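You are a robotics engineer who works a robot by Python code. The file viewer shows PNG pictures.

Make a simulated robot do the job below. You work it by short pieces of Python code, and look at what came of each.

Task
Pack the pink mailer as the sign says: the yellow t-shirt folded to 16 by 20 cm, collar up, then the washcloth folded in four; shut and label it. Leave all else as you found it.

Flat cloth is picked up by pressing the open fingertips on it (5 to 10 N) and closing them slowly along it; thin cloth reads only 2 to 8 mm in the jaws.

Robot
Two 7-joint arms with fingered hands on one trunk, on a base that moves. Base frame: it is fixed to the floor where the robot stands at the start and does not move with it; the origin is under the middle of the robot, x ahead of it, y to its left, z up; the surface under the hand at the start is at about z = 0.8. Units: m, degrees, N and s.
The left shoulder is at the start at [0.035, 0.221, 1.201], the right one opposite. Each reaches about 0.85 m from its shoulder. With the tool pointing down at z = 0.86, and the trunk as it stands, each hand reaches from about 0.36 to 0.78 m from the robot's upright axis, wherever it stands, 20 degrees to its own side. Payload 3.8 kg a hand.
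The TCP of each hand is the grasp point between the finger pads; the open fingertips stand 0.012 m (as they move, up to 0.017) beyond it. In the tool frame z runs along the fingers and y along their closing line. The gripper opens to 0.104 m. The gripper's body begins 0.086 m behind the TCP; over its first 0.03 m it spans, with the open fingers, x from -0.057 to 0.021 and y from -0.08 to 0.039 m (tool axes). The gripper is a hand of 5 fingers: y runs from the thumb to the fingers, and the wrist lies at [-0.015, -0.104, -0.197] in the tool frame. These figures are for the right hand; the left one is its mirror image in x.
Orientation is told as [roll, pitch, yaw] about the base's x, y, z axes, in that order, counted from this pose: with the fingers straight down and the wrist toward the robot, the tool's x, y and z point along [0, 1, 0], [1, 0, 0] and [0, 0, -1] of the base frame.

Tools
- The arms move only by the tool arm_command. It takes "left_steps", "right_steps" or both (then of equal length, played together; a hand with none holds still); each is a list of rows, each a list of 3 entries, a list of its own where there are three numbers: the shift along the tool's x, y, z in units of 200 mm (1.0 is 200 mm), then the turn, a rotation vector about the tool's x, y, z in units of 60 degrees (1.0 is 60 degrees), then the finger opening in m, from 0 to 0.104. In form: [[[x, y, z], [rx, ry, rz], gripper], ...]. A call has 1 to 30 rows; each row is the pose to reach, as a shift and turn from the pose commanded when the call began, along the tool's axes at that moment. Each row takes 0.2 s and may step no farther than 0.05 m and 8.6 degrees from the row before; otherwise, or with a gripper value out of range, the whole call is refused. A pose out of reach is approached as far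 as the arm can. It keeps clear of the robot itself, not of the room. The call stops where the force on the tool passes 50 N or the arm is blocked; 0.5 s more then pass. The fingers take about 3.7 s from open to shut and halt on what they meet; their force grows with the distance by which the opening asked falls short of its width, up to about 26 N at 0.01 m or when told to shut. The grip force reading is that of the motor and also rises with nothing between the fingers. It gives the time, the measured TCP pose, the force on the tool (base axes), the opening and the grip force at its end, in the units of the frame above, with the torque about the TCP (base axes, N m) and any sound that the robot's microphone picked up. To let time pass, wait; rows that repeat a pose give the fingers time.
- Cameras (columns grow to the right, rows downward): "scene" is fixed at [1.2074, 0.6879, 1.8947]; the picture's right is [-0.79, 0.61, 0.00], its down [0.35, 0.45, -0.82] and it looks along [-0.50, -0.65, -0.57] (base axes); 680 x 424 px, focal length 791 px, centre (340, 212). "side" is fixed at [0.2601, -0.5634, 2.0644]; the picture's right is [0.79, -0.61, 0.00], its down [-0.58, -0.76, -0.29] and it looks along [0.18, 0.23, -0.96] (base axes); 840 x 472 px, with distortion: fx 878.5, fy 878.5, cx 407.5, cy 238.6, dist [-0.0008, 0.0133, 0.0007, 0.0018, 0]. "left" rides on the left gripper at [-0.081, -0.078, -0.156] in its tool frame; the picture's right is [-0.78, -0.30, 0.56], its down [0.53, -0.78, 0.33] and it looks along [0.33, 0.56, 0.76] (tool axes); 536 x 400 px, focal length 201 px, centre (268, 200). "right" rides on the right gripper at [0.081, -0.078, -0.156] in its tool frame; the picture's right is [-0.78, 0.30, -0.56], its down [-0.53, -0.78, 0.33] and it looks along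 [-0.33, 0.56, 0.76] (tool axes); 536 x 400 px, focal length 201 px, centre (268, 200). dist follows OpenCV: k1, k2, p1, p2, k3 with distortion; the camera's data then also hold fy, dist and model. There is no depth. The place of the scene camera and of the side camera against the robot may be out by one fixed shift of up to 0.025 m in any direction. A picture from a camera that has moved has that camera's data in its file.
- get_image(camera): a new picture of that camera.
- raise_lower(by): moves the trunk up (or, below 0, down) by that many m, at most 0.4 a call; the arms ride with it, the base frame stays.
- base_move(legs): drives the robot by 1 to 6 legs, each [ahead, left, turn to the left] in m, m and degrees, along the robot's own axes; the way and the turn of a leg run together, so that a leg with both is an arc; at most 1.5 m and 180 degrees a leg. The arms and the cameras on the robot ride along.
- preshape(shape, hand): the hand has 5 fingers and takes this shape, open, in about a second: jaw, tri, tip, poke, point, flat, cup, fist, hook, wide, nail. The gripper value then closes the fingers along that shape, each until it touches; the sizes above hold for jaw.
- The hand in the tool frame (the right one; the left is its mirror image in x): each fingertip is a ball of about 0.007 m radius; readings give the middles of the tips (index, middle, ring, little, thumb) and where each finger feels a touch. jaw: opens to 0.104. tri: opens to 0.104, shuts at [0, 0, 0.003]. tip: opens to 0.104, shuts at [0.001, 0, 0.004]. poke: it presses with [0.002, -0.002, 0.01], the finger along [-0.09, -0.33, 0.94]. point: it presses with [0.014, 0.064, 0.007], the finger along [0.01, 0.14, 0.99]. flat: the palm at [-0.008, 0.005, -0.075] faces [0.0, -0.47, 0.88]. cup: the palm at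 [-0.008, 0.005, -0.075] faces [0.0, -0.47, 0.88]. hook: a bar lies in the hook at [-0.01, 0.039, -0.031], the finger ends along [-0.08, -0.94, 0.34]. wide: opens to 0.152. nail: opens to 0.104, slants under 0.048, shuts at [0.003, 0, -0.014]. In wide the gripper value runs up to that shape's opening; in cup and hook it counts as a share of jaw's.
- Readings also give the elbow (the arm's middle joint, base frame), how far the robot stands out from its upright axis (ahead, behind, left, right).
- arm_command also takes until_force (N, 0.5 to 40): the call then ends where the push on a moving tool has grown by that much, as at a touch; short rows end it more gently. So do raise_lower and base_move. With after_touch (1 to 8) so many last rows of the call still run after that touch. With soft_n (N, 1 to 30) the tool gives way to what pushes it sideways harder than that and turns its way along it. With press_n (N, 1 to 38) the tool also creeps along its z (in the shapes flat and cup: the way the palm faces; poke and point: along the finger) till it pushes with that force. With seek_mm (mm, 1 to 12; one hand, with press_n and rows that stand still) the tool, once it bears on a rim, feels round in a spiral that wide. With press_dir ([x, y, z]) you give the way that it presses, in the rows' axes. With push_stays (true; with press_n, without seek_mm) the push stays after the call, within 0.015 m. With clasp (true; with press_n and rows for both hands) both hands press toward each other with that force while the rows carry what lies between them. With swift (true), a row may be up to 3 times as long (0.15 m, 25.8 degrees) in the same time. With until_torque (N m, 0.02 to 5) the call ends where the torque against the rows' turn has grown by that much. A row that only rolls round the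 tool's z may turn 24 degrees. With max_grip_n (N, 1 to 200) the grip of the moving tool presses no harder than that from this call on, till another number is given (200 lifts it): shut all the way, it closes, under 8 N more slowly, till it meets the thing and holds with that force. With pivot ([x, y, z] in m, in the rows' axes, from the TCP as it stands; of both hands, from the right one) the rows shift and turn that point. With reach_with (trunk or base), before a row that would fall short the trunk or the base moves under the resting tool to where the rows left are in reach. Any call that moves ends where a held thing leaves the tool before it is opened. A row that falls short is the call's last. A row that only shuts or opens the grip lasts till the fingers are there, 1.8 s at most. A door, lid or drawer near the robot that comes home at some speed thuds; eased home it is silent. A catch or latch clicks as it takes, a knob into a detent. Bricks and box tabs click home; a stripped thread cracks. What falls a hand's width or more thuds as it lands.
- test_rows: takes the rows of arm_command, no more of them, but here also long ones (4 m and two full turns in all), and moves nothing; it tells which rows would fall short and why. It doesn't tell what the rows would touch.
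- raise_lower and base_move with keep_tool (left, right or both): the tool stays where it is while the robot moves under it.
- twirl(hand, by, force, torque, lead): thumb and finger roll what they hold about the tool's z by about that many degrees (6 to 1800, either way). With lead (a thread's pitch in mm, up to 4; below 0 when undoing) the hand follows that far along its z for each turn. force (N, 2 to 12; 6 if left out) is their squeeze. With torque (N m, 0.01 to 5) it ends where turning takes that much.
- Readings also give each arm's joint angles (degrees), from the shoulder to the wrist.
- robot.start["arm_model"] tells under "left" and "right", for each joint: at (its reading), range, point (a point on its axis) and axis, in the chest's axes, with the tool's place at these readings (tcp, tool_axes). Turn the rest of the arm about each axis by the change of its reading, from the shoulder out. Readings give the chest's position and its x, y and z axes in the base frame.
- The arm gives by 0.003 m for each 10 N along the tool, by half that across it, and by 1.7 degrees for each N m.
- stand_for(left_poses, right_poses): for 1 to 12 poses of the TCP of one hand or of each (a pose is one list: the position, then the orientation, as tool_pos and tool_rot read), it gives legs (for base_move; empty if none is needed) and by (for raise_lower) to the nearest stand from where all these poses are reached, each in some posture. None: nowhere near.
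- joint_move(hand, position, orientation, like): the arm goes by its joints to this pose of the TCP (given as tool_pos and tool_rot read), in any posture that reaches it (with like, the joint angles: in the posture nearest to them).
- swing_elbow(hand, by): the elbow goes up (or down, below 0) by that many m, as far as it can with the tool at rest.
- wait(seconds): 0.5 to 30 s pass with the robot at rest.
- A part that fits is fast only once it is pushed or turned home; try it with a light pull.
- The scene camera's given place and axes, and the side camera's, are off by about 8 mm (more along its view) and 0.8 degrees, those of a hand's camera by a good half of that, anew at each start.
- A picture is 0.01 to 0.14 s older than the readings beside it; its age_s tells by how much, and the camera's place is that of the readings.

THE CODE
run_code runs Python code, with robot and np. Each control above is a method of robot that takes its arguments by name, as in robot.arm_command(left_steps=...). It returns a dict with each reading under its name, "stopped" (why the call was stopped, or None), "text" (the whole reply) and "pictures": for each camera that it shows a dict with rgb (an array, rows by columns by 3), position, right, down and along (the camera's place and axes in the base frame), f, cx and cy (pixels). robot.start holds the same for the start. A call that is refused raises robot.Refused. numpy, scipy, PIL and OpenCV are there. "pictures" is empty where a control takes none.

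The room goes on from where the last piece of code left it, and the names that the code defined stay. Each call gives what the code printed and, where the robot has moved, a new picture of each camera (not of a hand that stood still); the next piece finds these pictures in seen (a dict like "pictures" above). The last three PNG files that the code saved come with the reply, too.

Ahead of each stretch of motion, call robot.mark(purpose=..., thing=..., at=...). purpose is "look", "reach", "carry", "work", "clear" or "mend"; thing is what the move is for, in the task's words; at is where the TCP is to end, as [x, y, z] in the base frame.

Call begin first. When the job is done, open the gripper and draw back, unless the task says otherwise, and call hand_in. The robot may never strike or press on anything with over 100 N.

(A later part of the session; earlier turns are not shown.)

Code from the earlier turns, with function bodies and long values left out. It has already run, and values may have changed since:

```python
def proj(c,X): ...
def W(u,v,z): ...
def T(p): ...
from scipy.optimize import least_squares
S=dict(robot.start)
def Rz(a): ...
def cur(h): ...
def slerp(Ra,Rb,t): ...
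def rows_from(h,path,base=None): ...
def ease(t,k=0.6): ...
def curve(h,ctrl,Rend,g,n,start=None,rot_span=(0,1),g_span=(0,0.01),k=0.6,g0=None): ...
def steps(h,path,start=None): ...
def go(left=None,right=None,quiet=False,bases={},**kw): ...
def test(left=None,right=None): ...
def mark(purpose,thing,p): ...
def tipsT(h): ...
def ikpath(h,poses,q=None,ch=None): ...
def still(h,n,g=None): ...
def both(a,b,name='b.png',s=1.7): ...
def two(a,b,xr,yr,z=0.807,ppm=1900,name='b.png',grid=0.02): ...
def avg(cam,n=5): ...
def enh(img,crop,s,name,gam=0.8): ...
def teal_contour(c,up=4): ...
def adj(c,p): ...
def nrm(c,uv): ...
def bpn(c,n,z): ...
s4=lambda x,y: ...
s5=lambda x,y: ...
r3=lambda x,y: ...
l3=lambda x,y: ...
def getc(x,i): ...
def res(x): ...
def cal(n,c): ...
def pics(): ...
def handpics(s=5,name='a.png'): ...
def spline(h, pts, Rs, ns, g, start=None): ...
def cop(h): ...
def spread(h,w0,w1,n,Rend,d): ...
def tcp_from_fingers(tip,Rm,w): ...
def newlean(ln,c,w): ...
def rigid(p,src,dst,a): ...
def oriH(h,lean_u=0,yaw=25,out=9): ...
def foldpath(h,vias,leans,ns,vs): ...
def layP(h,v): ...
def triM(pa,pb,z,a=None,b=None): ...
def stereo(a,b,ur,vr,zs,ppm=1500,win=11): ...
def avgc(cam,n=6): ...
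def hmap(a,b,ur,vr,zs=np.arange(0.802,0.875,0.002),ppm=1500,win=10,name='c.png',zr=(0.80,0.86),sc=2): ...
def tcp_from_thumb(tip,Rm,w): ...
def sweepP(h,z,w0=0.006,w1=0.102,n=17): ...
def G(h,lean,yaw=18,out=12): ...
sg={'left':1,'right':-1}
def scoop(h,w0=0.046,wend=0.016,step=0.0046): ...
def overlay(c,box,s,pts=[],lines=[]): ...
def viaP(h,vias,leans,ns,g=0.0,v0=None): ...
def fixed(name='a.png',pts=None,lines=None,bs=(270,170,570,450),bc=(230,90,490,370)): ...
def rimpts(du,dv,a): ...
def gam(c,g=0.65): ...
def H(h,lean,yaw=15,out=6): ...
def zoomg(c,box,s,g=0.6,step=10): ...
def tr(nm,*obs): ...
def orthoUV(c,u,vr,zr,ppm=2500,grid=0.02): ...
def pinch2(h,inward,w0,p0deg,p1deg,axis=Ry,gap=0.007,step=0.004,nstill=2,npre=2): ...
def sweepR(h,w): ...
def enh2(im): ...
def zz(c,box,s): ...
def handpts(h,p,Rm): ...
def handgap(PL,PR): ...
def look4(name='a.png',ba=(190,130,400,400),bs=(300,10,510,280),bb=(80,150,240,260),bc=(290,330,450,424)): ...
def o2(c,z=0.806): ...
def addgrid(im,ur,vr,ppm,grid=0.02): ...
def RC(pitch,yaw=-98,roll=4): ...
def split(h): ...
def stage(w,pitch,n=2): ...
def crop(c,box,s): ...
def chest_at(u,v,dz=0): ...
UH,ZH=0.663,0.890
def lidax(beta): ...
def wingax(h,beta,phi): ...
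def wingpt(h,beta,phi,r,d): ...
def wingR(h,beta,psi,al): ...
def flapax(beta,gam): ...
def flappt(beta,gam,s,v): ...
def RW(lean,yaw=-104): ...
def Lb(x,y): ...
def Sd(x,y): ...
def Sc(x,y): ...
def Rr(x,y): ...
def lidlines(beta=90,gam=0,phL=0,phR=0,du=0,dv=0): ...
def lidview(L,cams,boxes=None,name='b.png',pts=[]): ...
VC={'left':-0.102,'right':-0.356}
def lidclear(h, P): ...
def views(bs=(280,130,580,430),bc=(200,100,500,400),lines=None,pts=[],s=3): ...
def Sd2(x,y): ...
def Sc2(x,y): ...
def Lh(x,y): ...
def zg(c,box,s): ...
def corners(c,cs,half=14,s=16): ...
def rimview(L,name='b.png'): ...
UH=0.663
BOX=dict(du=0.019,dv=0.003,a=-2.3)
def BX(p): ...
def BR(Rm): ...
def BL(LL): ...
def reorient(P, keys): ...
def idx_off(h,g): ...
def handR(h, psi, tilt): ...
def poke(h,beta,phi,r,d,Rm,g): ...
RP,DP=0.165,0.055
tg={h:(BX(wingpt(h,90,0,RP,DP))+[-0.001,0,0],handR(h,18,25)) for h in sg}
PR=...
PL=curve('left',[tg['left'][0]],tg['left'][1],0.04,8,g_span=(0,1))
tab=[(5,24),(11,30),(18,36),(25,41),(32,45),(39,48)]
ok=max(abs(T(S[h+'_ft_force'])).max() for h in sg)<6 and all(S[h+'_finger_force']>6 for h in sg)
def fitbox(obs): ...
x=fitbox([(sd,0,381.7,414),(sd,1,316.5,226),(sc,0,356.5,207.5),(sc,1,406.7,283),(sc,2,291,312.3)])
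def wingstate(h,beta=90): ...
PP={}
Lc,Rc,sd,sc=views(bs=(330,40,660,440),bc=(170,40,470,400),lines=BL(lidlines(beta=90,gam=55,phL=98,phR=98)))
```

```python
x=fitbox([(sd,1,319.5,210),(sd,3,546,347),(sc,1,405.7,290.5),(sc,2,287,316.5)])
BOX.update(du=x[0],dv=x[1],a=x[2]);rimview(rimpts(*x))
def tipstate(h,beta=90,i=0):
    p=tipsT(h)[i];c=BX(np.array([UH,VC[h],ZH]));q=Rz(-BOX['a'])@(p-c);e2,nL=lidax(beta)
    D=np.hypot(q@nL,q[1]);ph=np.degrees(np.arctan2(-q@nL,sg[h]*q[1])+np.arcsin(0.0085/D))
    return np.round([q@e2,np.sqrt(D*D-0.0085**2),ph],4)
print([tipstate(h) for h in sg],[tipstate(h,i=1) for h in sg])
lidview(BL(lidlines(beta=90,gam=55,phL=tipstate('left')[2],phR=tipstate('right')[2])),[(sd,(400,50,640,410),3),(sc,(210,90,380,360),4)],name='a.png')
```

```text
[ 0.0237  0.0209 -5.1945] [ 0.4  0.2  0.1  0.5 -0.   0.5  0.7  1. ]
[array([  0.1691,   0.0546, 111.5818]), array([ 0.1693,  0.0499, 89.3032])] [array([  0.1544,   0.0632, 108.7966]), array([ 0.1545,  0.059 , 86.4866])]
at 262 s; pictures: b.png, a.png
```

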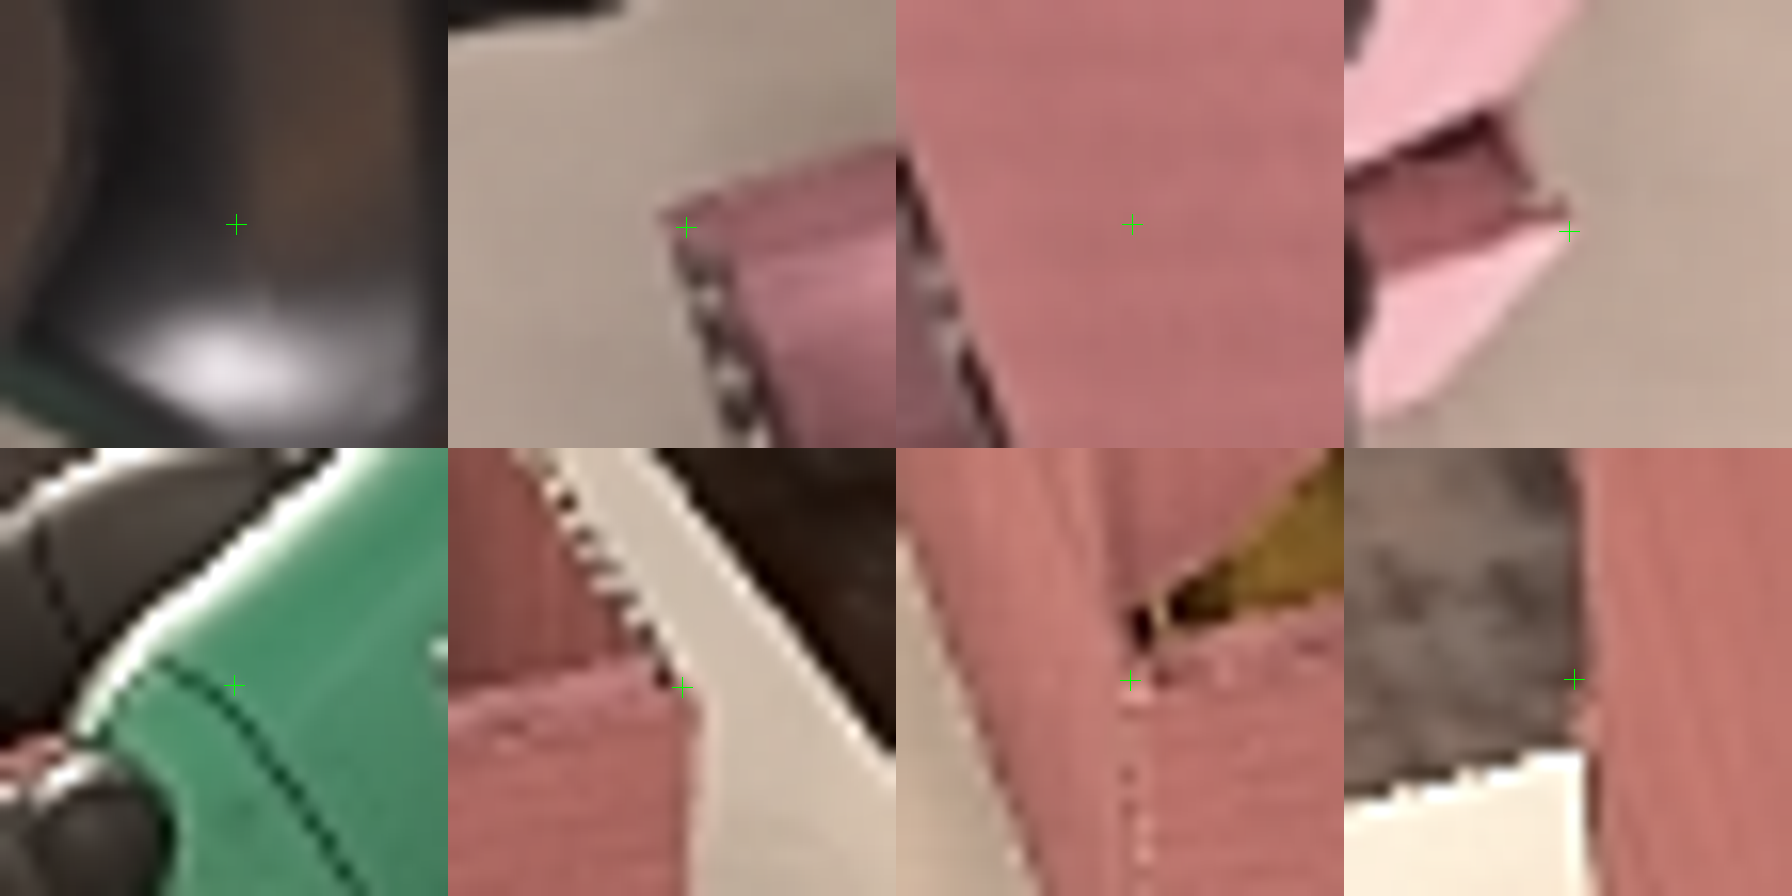

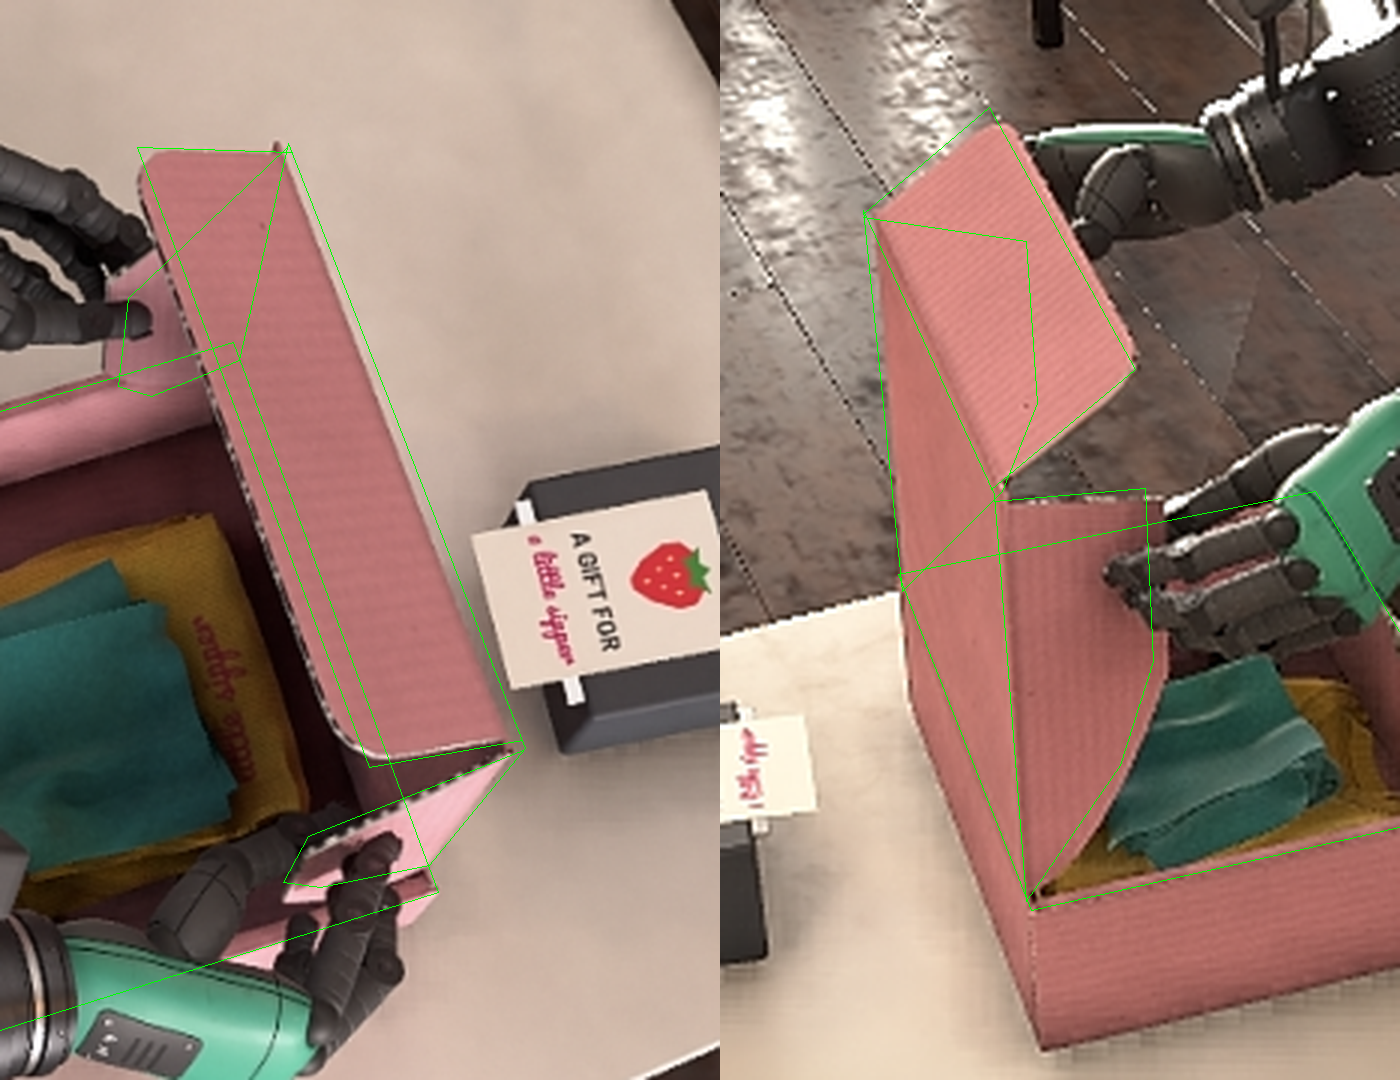

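```python
PP={}
print([wingstate(h,88.5) for h in sg])
for h,df,ps in (('left',0,56),('right',23,76)):
    r0,d0,f0=wingstate(h,88.5);n=5
    p0,Ra=cur(h)
    PP[h]=[(BX(wingpt(h,88.5,f0+df*ease(i/n,0.4),r0,d0)),slerp(Ra,handR(h,ps,25),i/n),0.0) for i in range(1,n+1)]
print(steps('left',PP['left']),steps('right',PP['right']),handgap(PP['left'],PP['right']))
print(robot.test_rows(left_steps=rows_from('left',PP['left']),right_steps=rows_from('right',PP['right']))['text'])
ikpath('right',PP['right'][-1:])
```

```text
[array([  0.1688,   0.0659, 107.605 ]), array([ 0.1673,  0.0548, 81.7038])]
(np.float64(0.0), np.float64(1.3)) (np.float64(0.0054), np.float64(3.5)) [0.131 0.119 0.105 0.093 0.082]
every row is in reach
left fingertips at the last pose, as now bent (base frame): [[0.574, -0.259, 1.057], [0.567, -0.256, 1.043], [0.558, -0.248, 1.031], [0.546, -0.235, 1.023], [0.552, -0.27, 1.055]]
right fingertips at the last pose, as now bent (base frame): [[0.504, -0.468, 1.06], [0.495, -0.465, 1.044], [0.485, -0.466, 1.03], [0.468, -0.461, 1.022], [0.502, -0.45, 1.056]]
right [ 0.598 -0.326  1.056] err 0.000 0.0 q [  57.   25.  -65.  110.  -14. -108.  152.] elbow [ 0.28 -0.55  1.05] wrist [ 0.44 -0.28  1.11]
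at 262 s; pictures: scene, side
```

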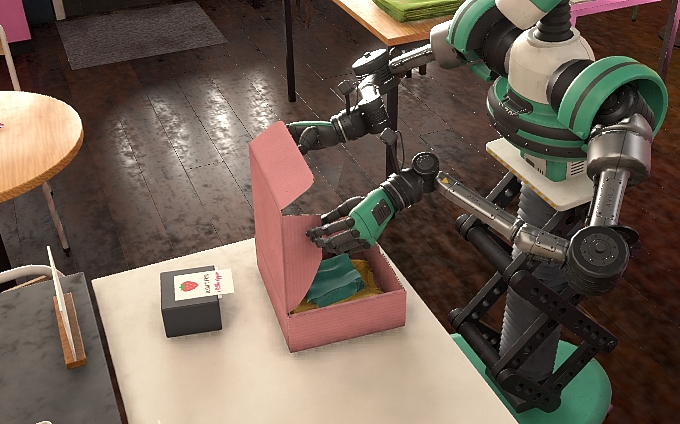

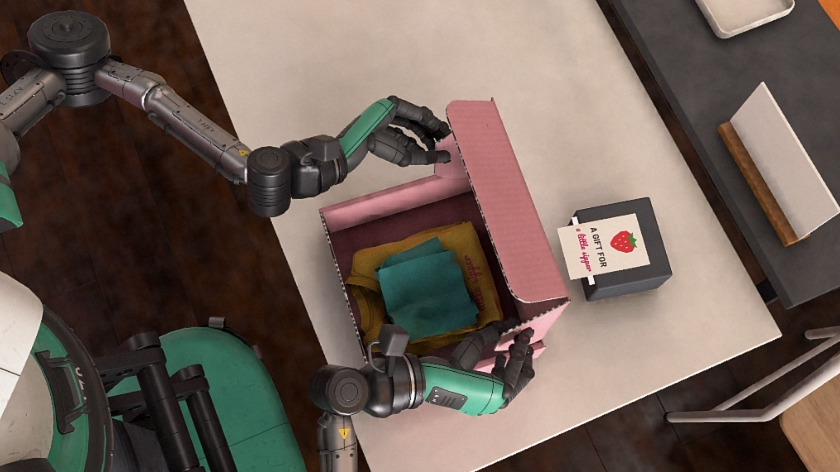

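```python
mark('work','mailer wings',PP['right'][-1][0])
r=go(left=PP['left'],right=PP['right'],max_grip_n=5)
for h in sg: print(h,S[h+'_touch'],T(S[h+'_moment']),wingstate(h,88.5),tipstate(h,88.5))
Lc,Rc,sd,sc=views(bs=(300,40,630,440),bc=(170,40,470,400),lines=BL(lidlines(beta=88.5,gam=55,phL=104,phR=104)))
```

```text
t 263.7 stopped: None
  left uvz [ 0.6083 -0.1051  1.0574] rpyT [-65.   -0.1  51.4] F [0.6 7.4 2.3] w 0.0019 gf 5.1 q [52.9, 49.0, -57.7, 120.5, 2.8, -68.8, 142.9]
  right uvz [ 0.5976 -0.3251  1.0564] rpyT [ 65.    0.  -81.2] F [-1.5 -6.3  0.4] w 0.0004 gf 5.3 q [56.5, 24.9, -63.7, 110.2, -15.2, -108.1, 151.6]
  | left_touch: [[-0.009, 0.015, 0.0119], [0.0076, 0.0072, 0.0129], -, -, [-0.0001, -0.0108, -0.0055]]
  | right_touch: [[0.0088, 0.005, 0.0081], [-0.0077, 0.0018, 0.0085], -, -, [0.0006, -0.0129, -0.0185]]
  | left joints allow a turn about the tool's z of: [80.0, -100.0]
  | right joints allow a turn about the tool's z of: [80.0, -360.0]
left [[-0.009, 0.015, 0.0119], [0.0076, 0.0072, 0.0129], None, None, [-0.0001, -0.0108, -0.0055]] [0.0669 0.1001 0.45  ] [  0.1691   0.0655 106.978 ] [  0.1717   0.0487 113.3747]
right [[0.0088, 0.005, 0.0081], [-0.0077, 0.0018, 0.0085], None, None, [0.0006, -0.0129, -0.0185]] [-0.0244  0.0143 -0.39  ] [  0.1679   0.0554 105.6121] [  0.1721   0.0433 111.2824]
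at 264 s; pictures: scene, right, left, side, c.png, a.png
```

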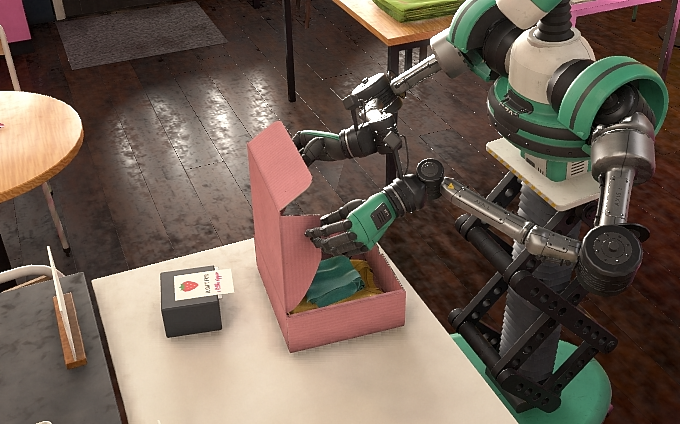

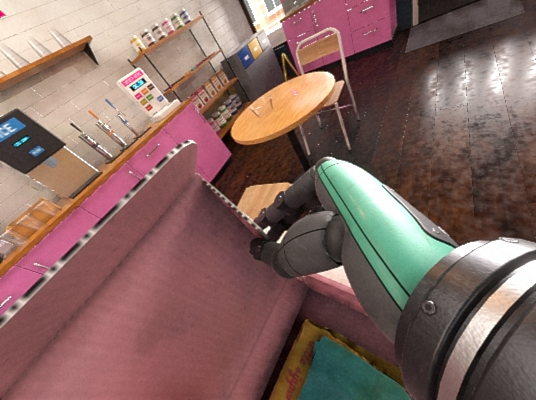

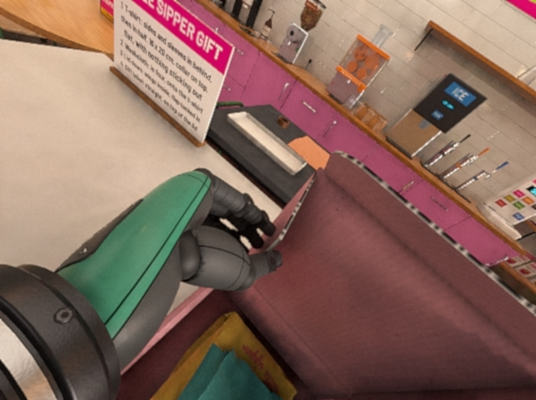

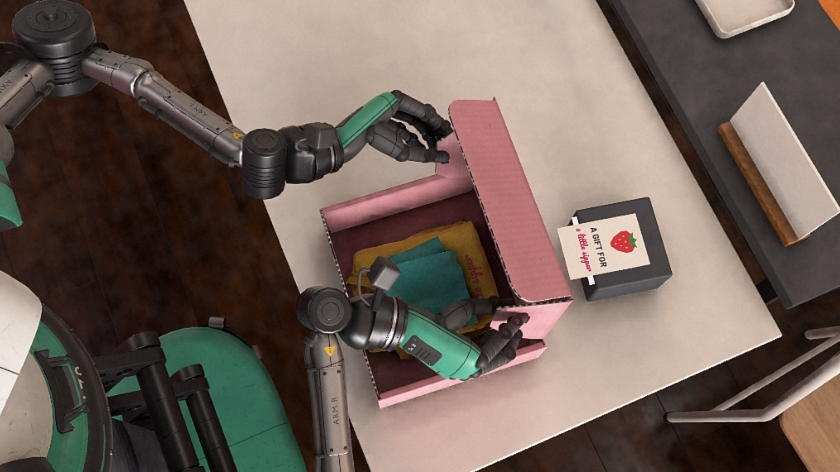

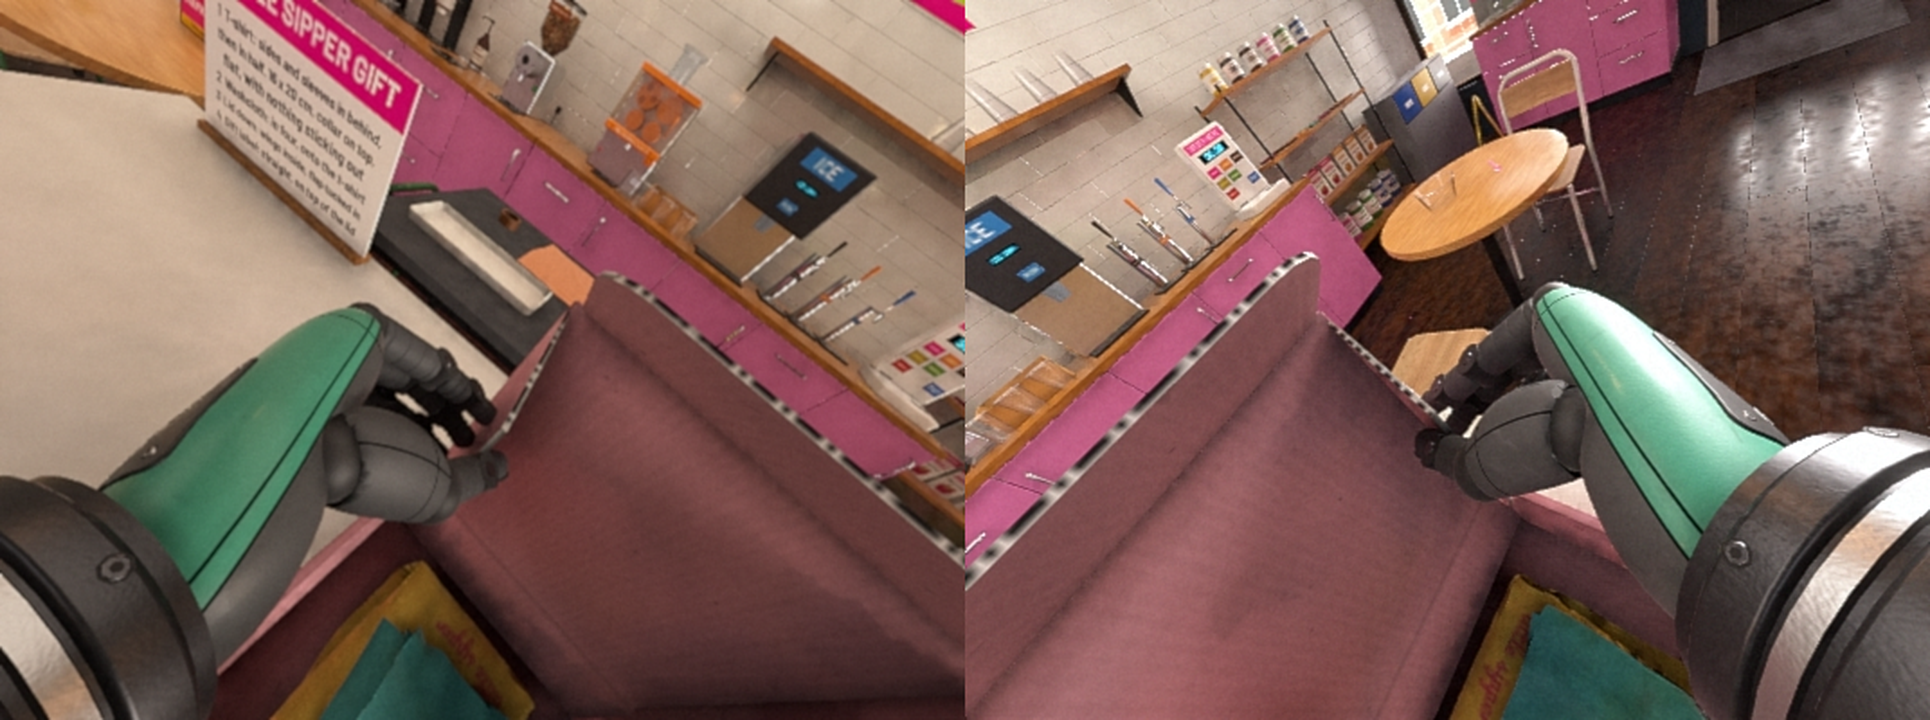

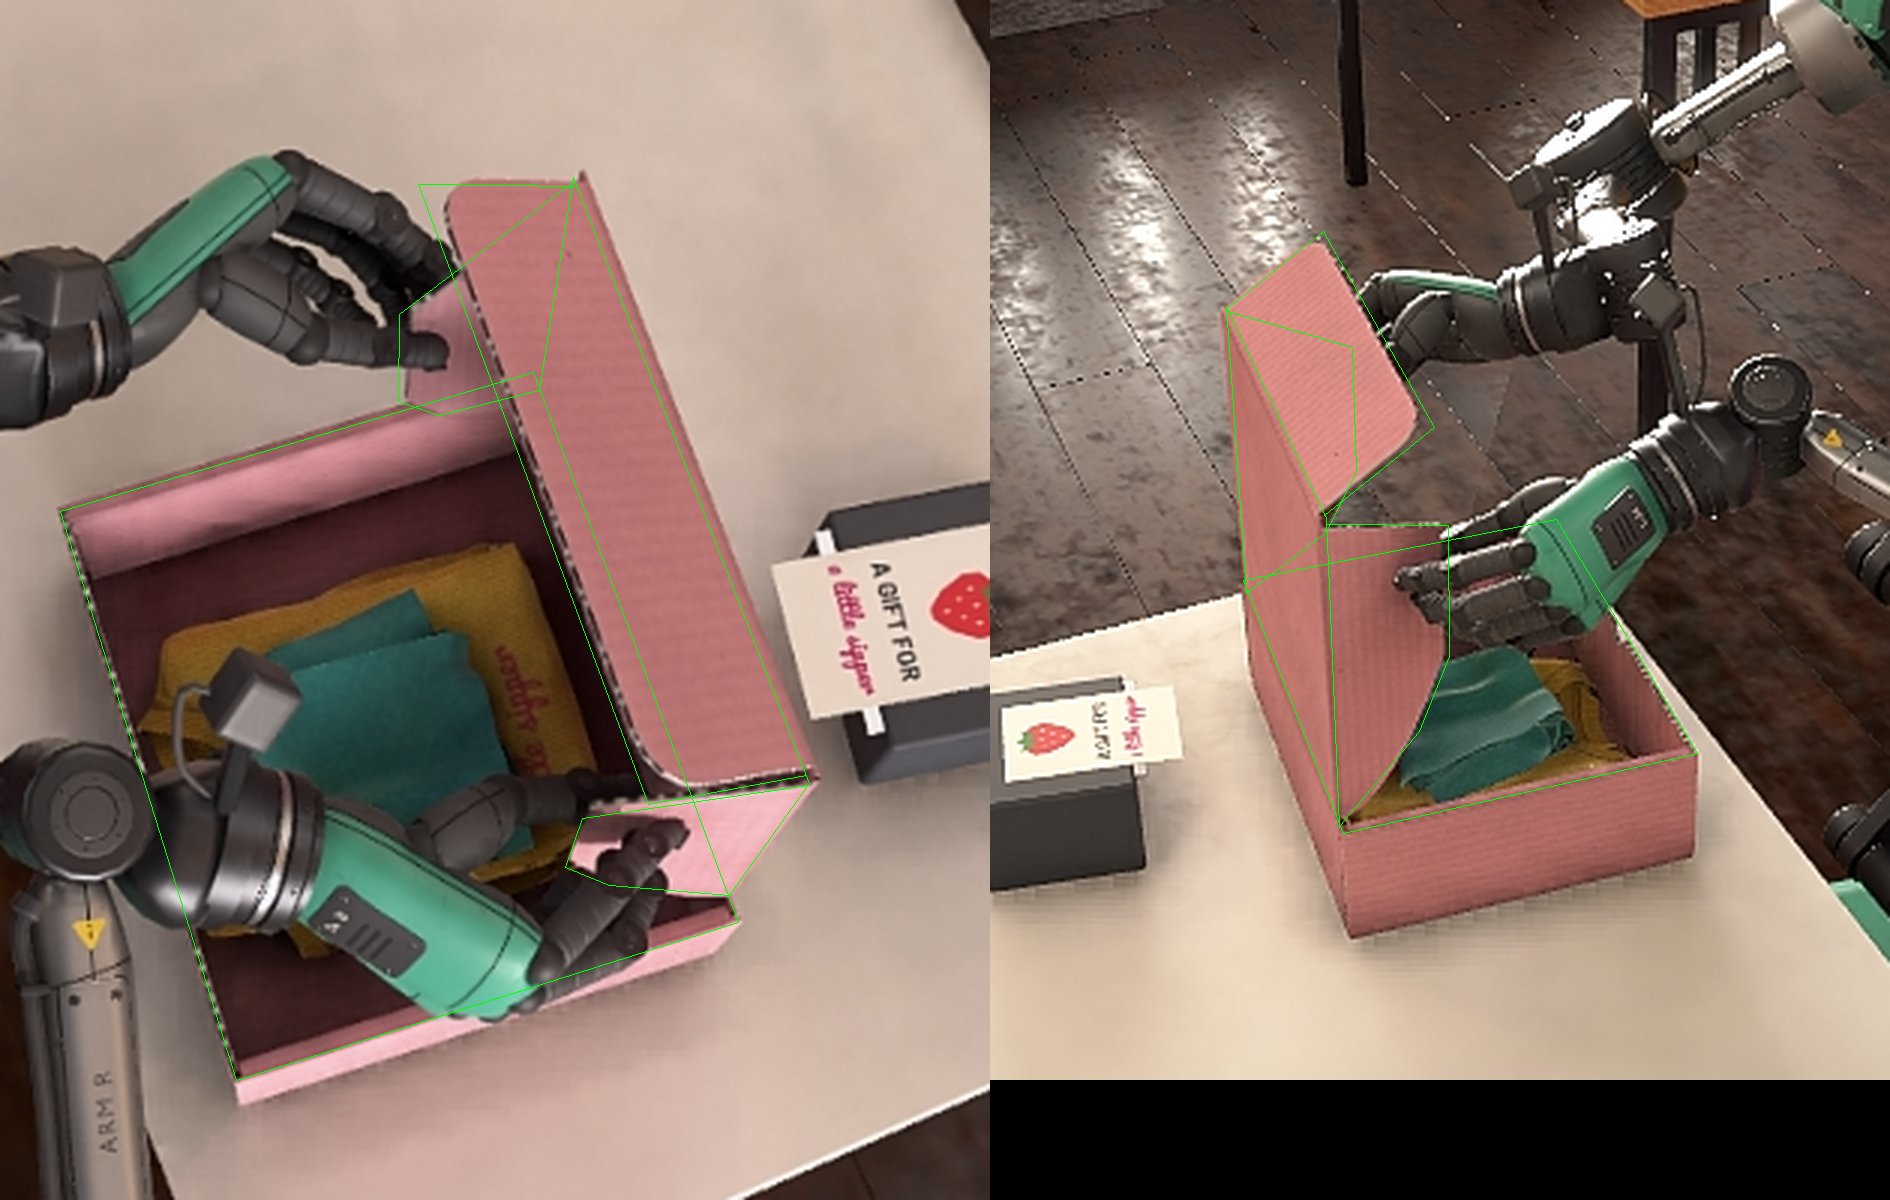

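```python
def handsph(h,p,Rm,g):
    s=1 if h=='right' else -1
    Lp=np.array([[0.006*s,0.007+g/2,0.004],[-0.011*s,0.007+g/2,0.004],[-0.027*s,0.008+g/2,0],[-0.043*s,0.01+g/2,-0.015],[0,-0.008-g/2,0.003],[0,-0.024-g*0.42,-0.025],[0,-0.045-g*0.15,-0.065],
      [0.008*s,0.035+g/4,-0.035],[-0.04*s,0.035+g/4,-0.045],[0.008*s,0.027,-0.08],[-0.043*s,0.025,-0.085],[-0.005*s,-0.02,-0.11],[-0.035*s,-0.02,-0.11],[-0.015*s,-0.06,-0.15],[0.081*s,-0.078,-0.156],[0.04*s,-0.085,-0.17],[-0.015*s,-0.104,-0.197]])
    rad=np.array([.007,.007,.007,.007,.007,.01,.017,.01,.01,.013,.013,.025,.025,.035,.022,.012,.045])
    return Lp@Rm.T+p,rad
def rectdist(X,o,a,b):
    la,lb=np.linalg.norm(a),np.linalg.norm(b);a=a/la;b=b/lb;D=X-o
    return np.linalg.norm(D-np.outer(np.clip(D@a,0,la),a)-np.outer(np.clip(D@b,0,lb),b),axis=1)
def clear(h,pose,beta,gam):
    X,rad=handsph(h,*pose);out=[]
    o=BX(flappt(beta,gam,0,-0.106));out.append(rectdist(X,o,BX(flappt(beta,gam,0.08,-0.106))-o,BX(flappt(beta,gam,0,-0.353))-o)-rad)
    Hh=BX([UH,VC['left'],ZH]);out.append(rectdist(X,Hh,BX(flappt(beta,0,0,VC['left']))-Hh,BX([UH,VC['right'],ZH])-Hh)-rad)
    q=(X-BX([0.546,-0.2285,0]))@Rz(BOX['a']);dd=np.linalg.norm(np.maximum(np.c_[abs(q[:,0])-0.117,abs(q[:,1])-0.138,q[:,2]-0.892],0),axis=1)-rad;out.append(dd)
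    return [(round(float(o.min()),3),int(o.argmin())) for o in out]+[round(float((X[:,2]-rad).min()-0.801),3)]
B0=89.3
PP={h:[] for h in sg};betas=[]
TS={h:tipstate(h,B0) for h in sg};print(TS)
def tipat(h,beta,phi,r,d):
    e1,e2,n=wingax(h,beta,phi);return BX(wingpt(h,beta,phi,r,d)+n*0.0085)
for h in sg:
    p0,Ra=cur(h);off0=Ra.T@(tipsT(h)[0]-p0);r0,d0,f0=TS[h];print(h,off0)
    for i,b in enumerate([87.5,84.5,81,77.5,74.5,72]):
        PP[h].append((tipat(h,b,f0,r0,d0)-Ra@off0,Ra,0.0))
    n=14;Rend=handR(h,10,38);roll=0.007*np.radians({'left':46,'right':66}[h]-25)
    for i in range(1,n+1):
        b=72-8*i/n;g=min(0.056,0.008+0.0053*i);t=np.clip((i-3)/(n-3),0,1);t=ease(t,0.4);Rm=slerp(Ra,Rend,t)
        w=min(1,i/2);ga=min(0.056,0.002+0.0053*i);off=(1-w)*off0+w*idx_off(h,ga)
        PP[h].append((tipat(h,b,f0,r0,d0-roll*t)-Rm@off,Rm,g))
betas=[87.5,84.5,81,77.5,74.5,72]+[72-8*i/14 for i in range(1,15)]
for h in sg:
    print(steps(h,PP[h]))
    for pose,b in list(zip(PP[h],betas))[1::2]: print(h,round(b),pose[0].round(3),clear(h,pose,b,55))
print(handgap(PP['left'],PP['right']).min());test(left=PP['left'],right=PP['right'])
```

```text
{'left': array([  0.171 ,   0.0511, 112.3079]), 'right': array([  0.1715,   0.0457, 110.1887])}
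left [-0.006   0.0143  0.0059]
right [0.0074 0.0093 0.0052]
(np.float64(0.0109), np.float64(5.4))
left 84 [ 0.594 -0.104  1.052] [(0.067, 7), (0.049, 0), (0.121, 3), 0.212]
left 78 [ 0.575 -0.102  1.043] [(0.064, 7), (0.049, 0), (0.111, 3), 0.202]
left 72 [ 0.56  -0.101  1.034] [(0.061, 9), (0.048, 0), (0.102, 3), 0.193]
left 71 [ 0.559 -0.101  1.031] [(0.06, 9), (0.042, 0), (0.1, 3), 0.191]
left 70 [ 0.553 -0.104  1.029] [(0.057, 9), (0.042, 0), (0.098, 3), 0.189]
left 69 [ 0.545 -0.104  1.027] [(0.054, 9), (0.041, 0), (0.098, 3), 0.189]
left 67 [ 0.537 -0.102  1.025] [(0.052, 9), (0.04, 0), (0.099, 3), 0.189]
left 66 [ 0.528 -0.099  1.023] [(0.051, 9), (0.037, 7), (0.099, 3), 0.189]
left 65 [ 0.525 -0.093  1.022] [(0.048, 7), (0.031, 7), (0.1, 3), 0.189]
left 64 [ 0.523 -0.088  1.02 ] [(0.046, 7), (0.026, 7), (0.099, 3), 0.188]
(np.float64(0.0108), np.float64(7.5))
right 84 [ 0.584 -0.324  1.052] [(0.069, 7), (0.041, 0), (0.12, 3), 0.211]
right 78 [ 0.564 -0.322  1.043] [(0.062, 9), (0.041, 0), (0.111, 3), 0.202]
right 72 [ 0.549 -0.321  1.034] [(0.055, 9), (0.041, 0), (0.103, 3), 0.194]
right 71 [ 0.547 -0.316  1.033] [(0.051, 9), (0.038, 0), (0.102, 3), 0.193]
right 70 [ 0.543 -0.312  1.031] [(0.048, 9), (0.038, 0), (0.1, 3), 0.191]
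right 69 [ 0.535 -0.309  1.029] [(0.046, 9), (0.036, 0), (0.1, 3), 0.191]
right 67 [ 0.526 -0.31   1.027] [(0.046, 9), (0.035, 0), (0.102, 3), 0.191]
right 66 [ 0.515 -0.313  1.026] [(0.048, 9), (0.035, 0), (0.103, 3), 0.192]
right 65 [ 0.51  -0.321  1.025] [(0.046, 7), (0.029, 7), (0.104, 3), 0.192]
right 64 [ 0.507 -0.326  1.024] [(0.044, 7), (0.024, 7), (0.104, 2), 0.191]
0.07
every row is in reach
left fingertips at the last pose, as now bent (base frame): [[0.494, -0.232, 1.02], [0.491, -0.22, 1.007], [0.491, -0.205, 0.998], [0.492, -0.187, 0.993], [0.467, -0.222, 1.017]]
right fingertips at the last pose, as now bent (base frame): [[0.421, -0.438, 1.025], [0.412, -0.447, 1.012], [0.405, -0.459, 1.001], [0.393, -0.474, 0.997], [0.4, -0.433, 1.022]]
at 264 s; pictures: scene, side
```

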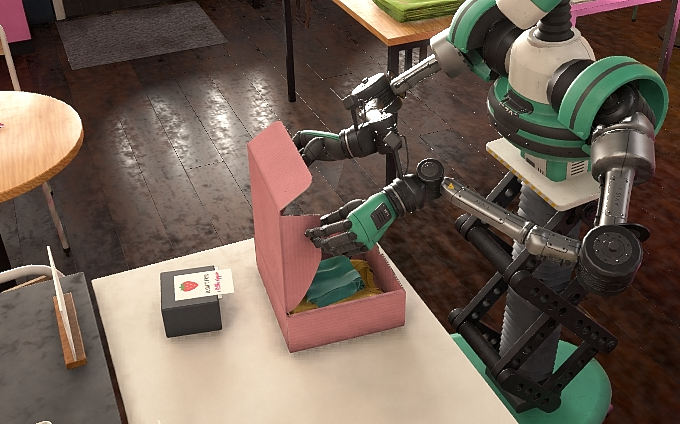

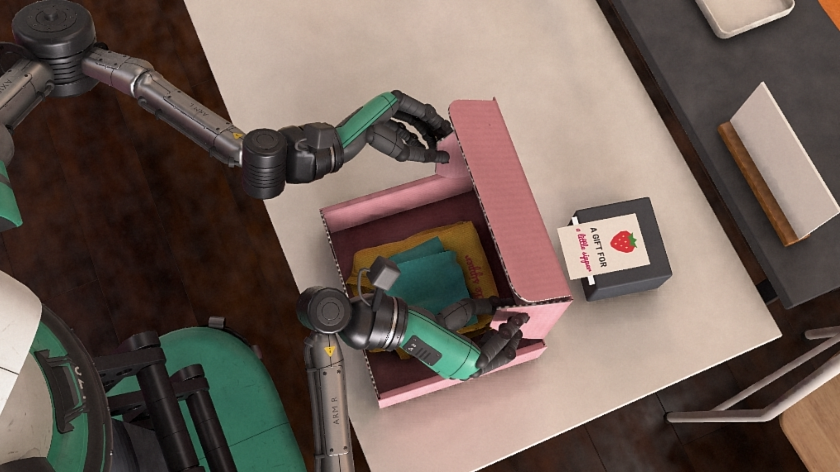

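```python
mark('work','mailer lid',PP['right'][5][0])
r=go(left=PP['left'][:6],right=PP['right'][:6],max_grip_n=5)
for h in sg: print(h,S[h+'_touch'],T(S[h+'_moment']),wingstate(h,72),tipstate(h,72))
Lc,Rc,sd,sc=views(bs=(280,40,610,440),bc=(200,60,500,400),lines=BL(lidlines(beta=72,gam=55,phL=104,phR=104)))
```

```text
t 265.4 stopped: None
  left uvz [ 0.5604 -0.1019  1.0346] rpyT [-65.2  -0.2  51. ] F [1.7 5.9 2.8] w 0.0008 gf 5.1 q [46.7, 54.7, -58.7, 129.5, -2.6, -70.4, 147.9]
  right uvz [ 0.5489 -0.3212  1.0352] rpyT [ 65.2   0.1 -81. ] F [-1.5 -4.4  0.2] w 0.0 gf 5.3 q [43.6, 22.8, -59.1, 118.2, -27.8, -110.1, 146.2]
  | left_touch: [[-0.0089, 0.0149, 0.0119], [0.0069, 0.0058, 0.0131], -, -, [0.0024, -0.0082, -0.0016]]
  | right_touch: [[0.0092, 0.005, 0.0079], -, -, -, [0.0013, -0.0128, -0.0173]]
  | left joints allow a turn about the tool's z of: [90.0, -90.0]
  | right joints allow a turn about the tool's z of: [70.0, -190.0]
left [[-0.0089, 0.0149, 0.0119], [0.0069, 0.0058, 0.0131], None, None, [0.0024, -0.0082, -0.0016]] [ 0.005  -0.0194  0.25  ] [  0.1731   0.0678 107.3707] [  0.1714   0.0508 113.2764]
right [[0.0092, 0.005, 0.0079], None, None, None, [0.0013, -0.0128, -0.0173]] [-0.04   -0.1241 -0.3   ] [  0.1711   0.0584 104.2142] [  0.1723   0.0456 109.5326]
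at 265 s; pictures: scene, right, left, side, c.png, a.png
```

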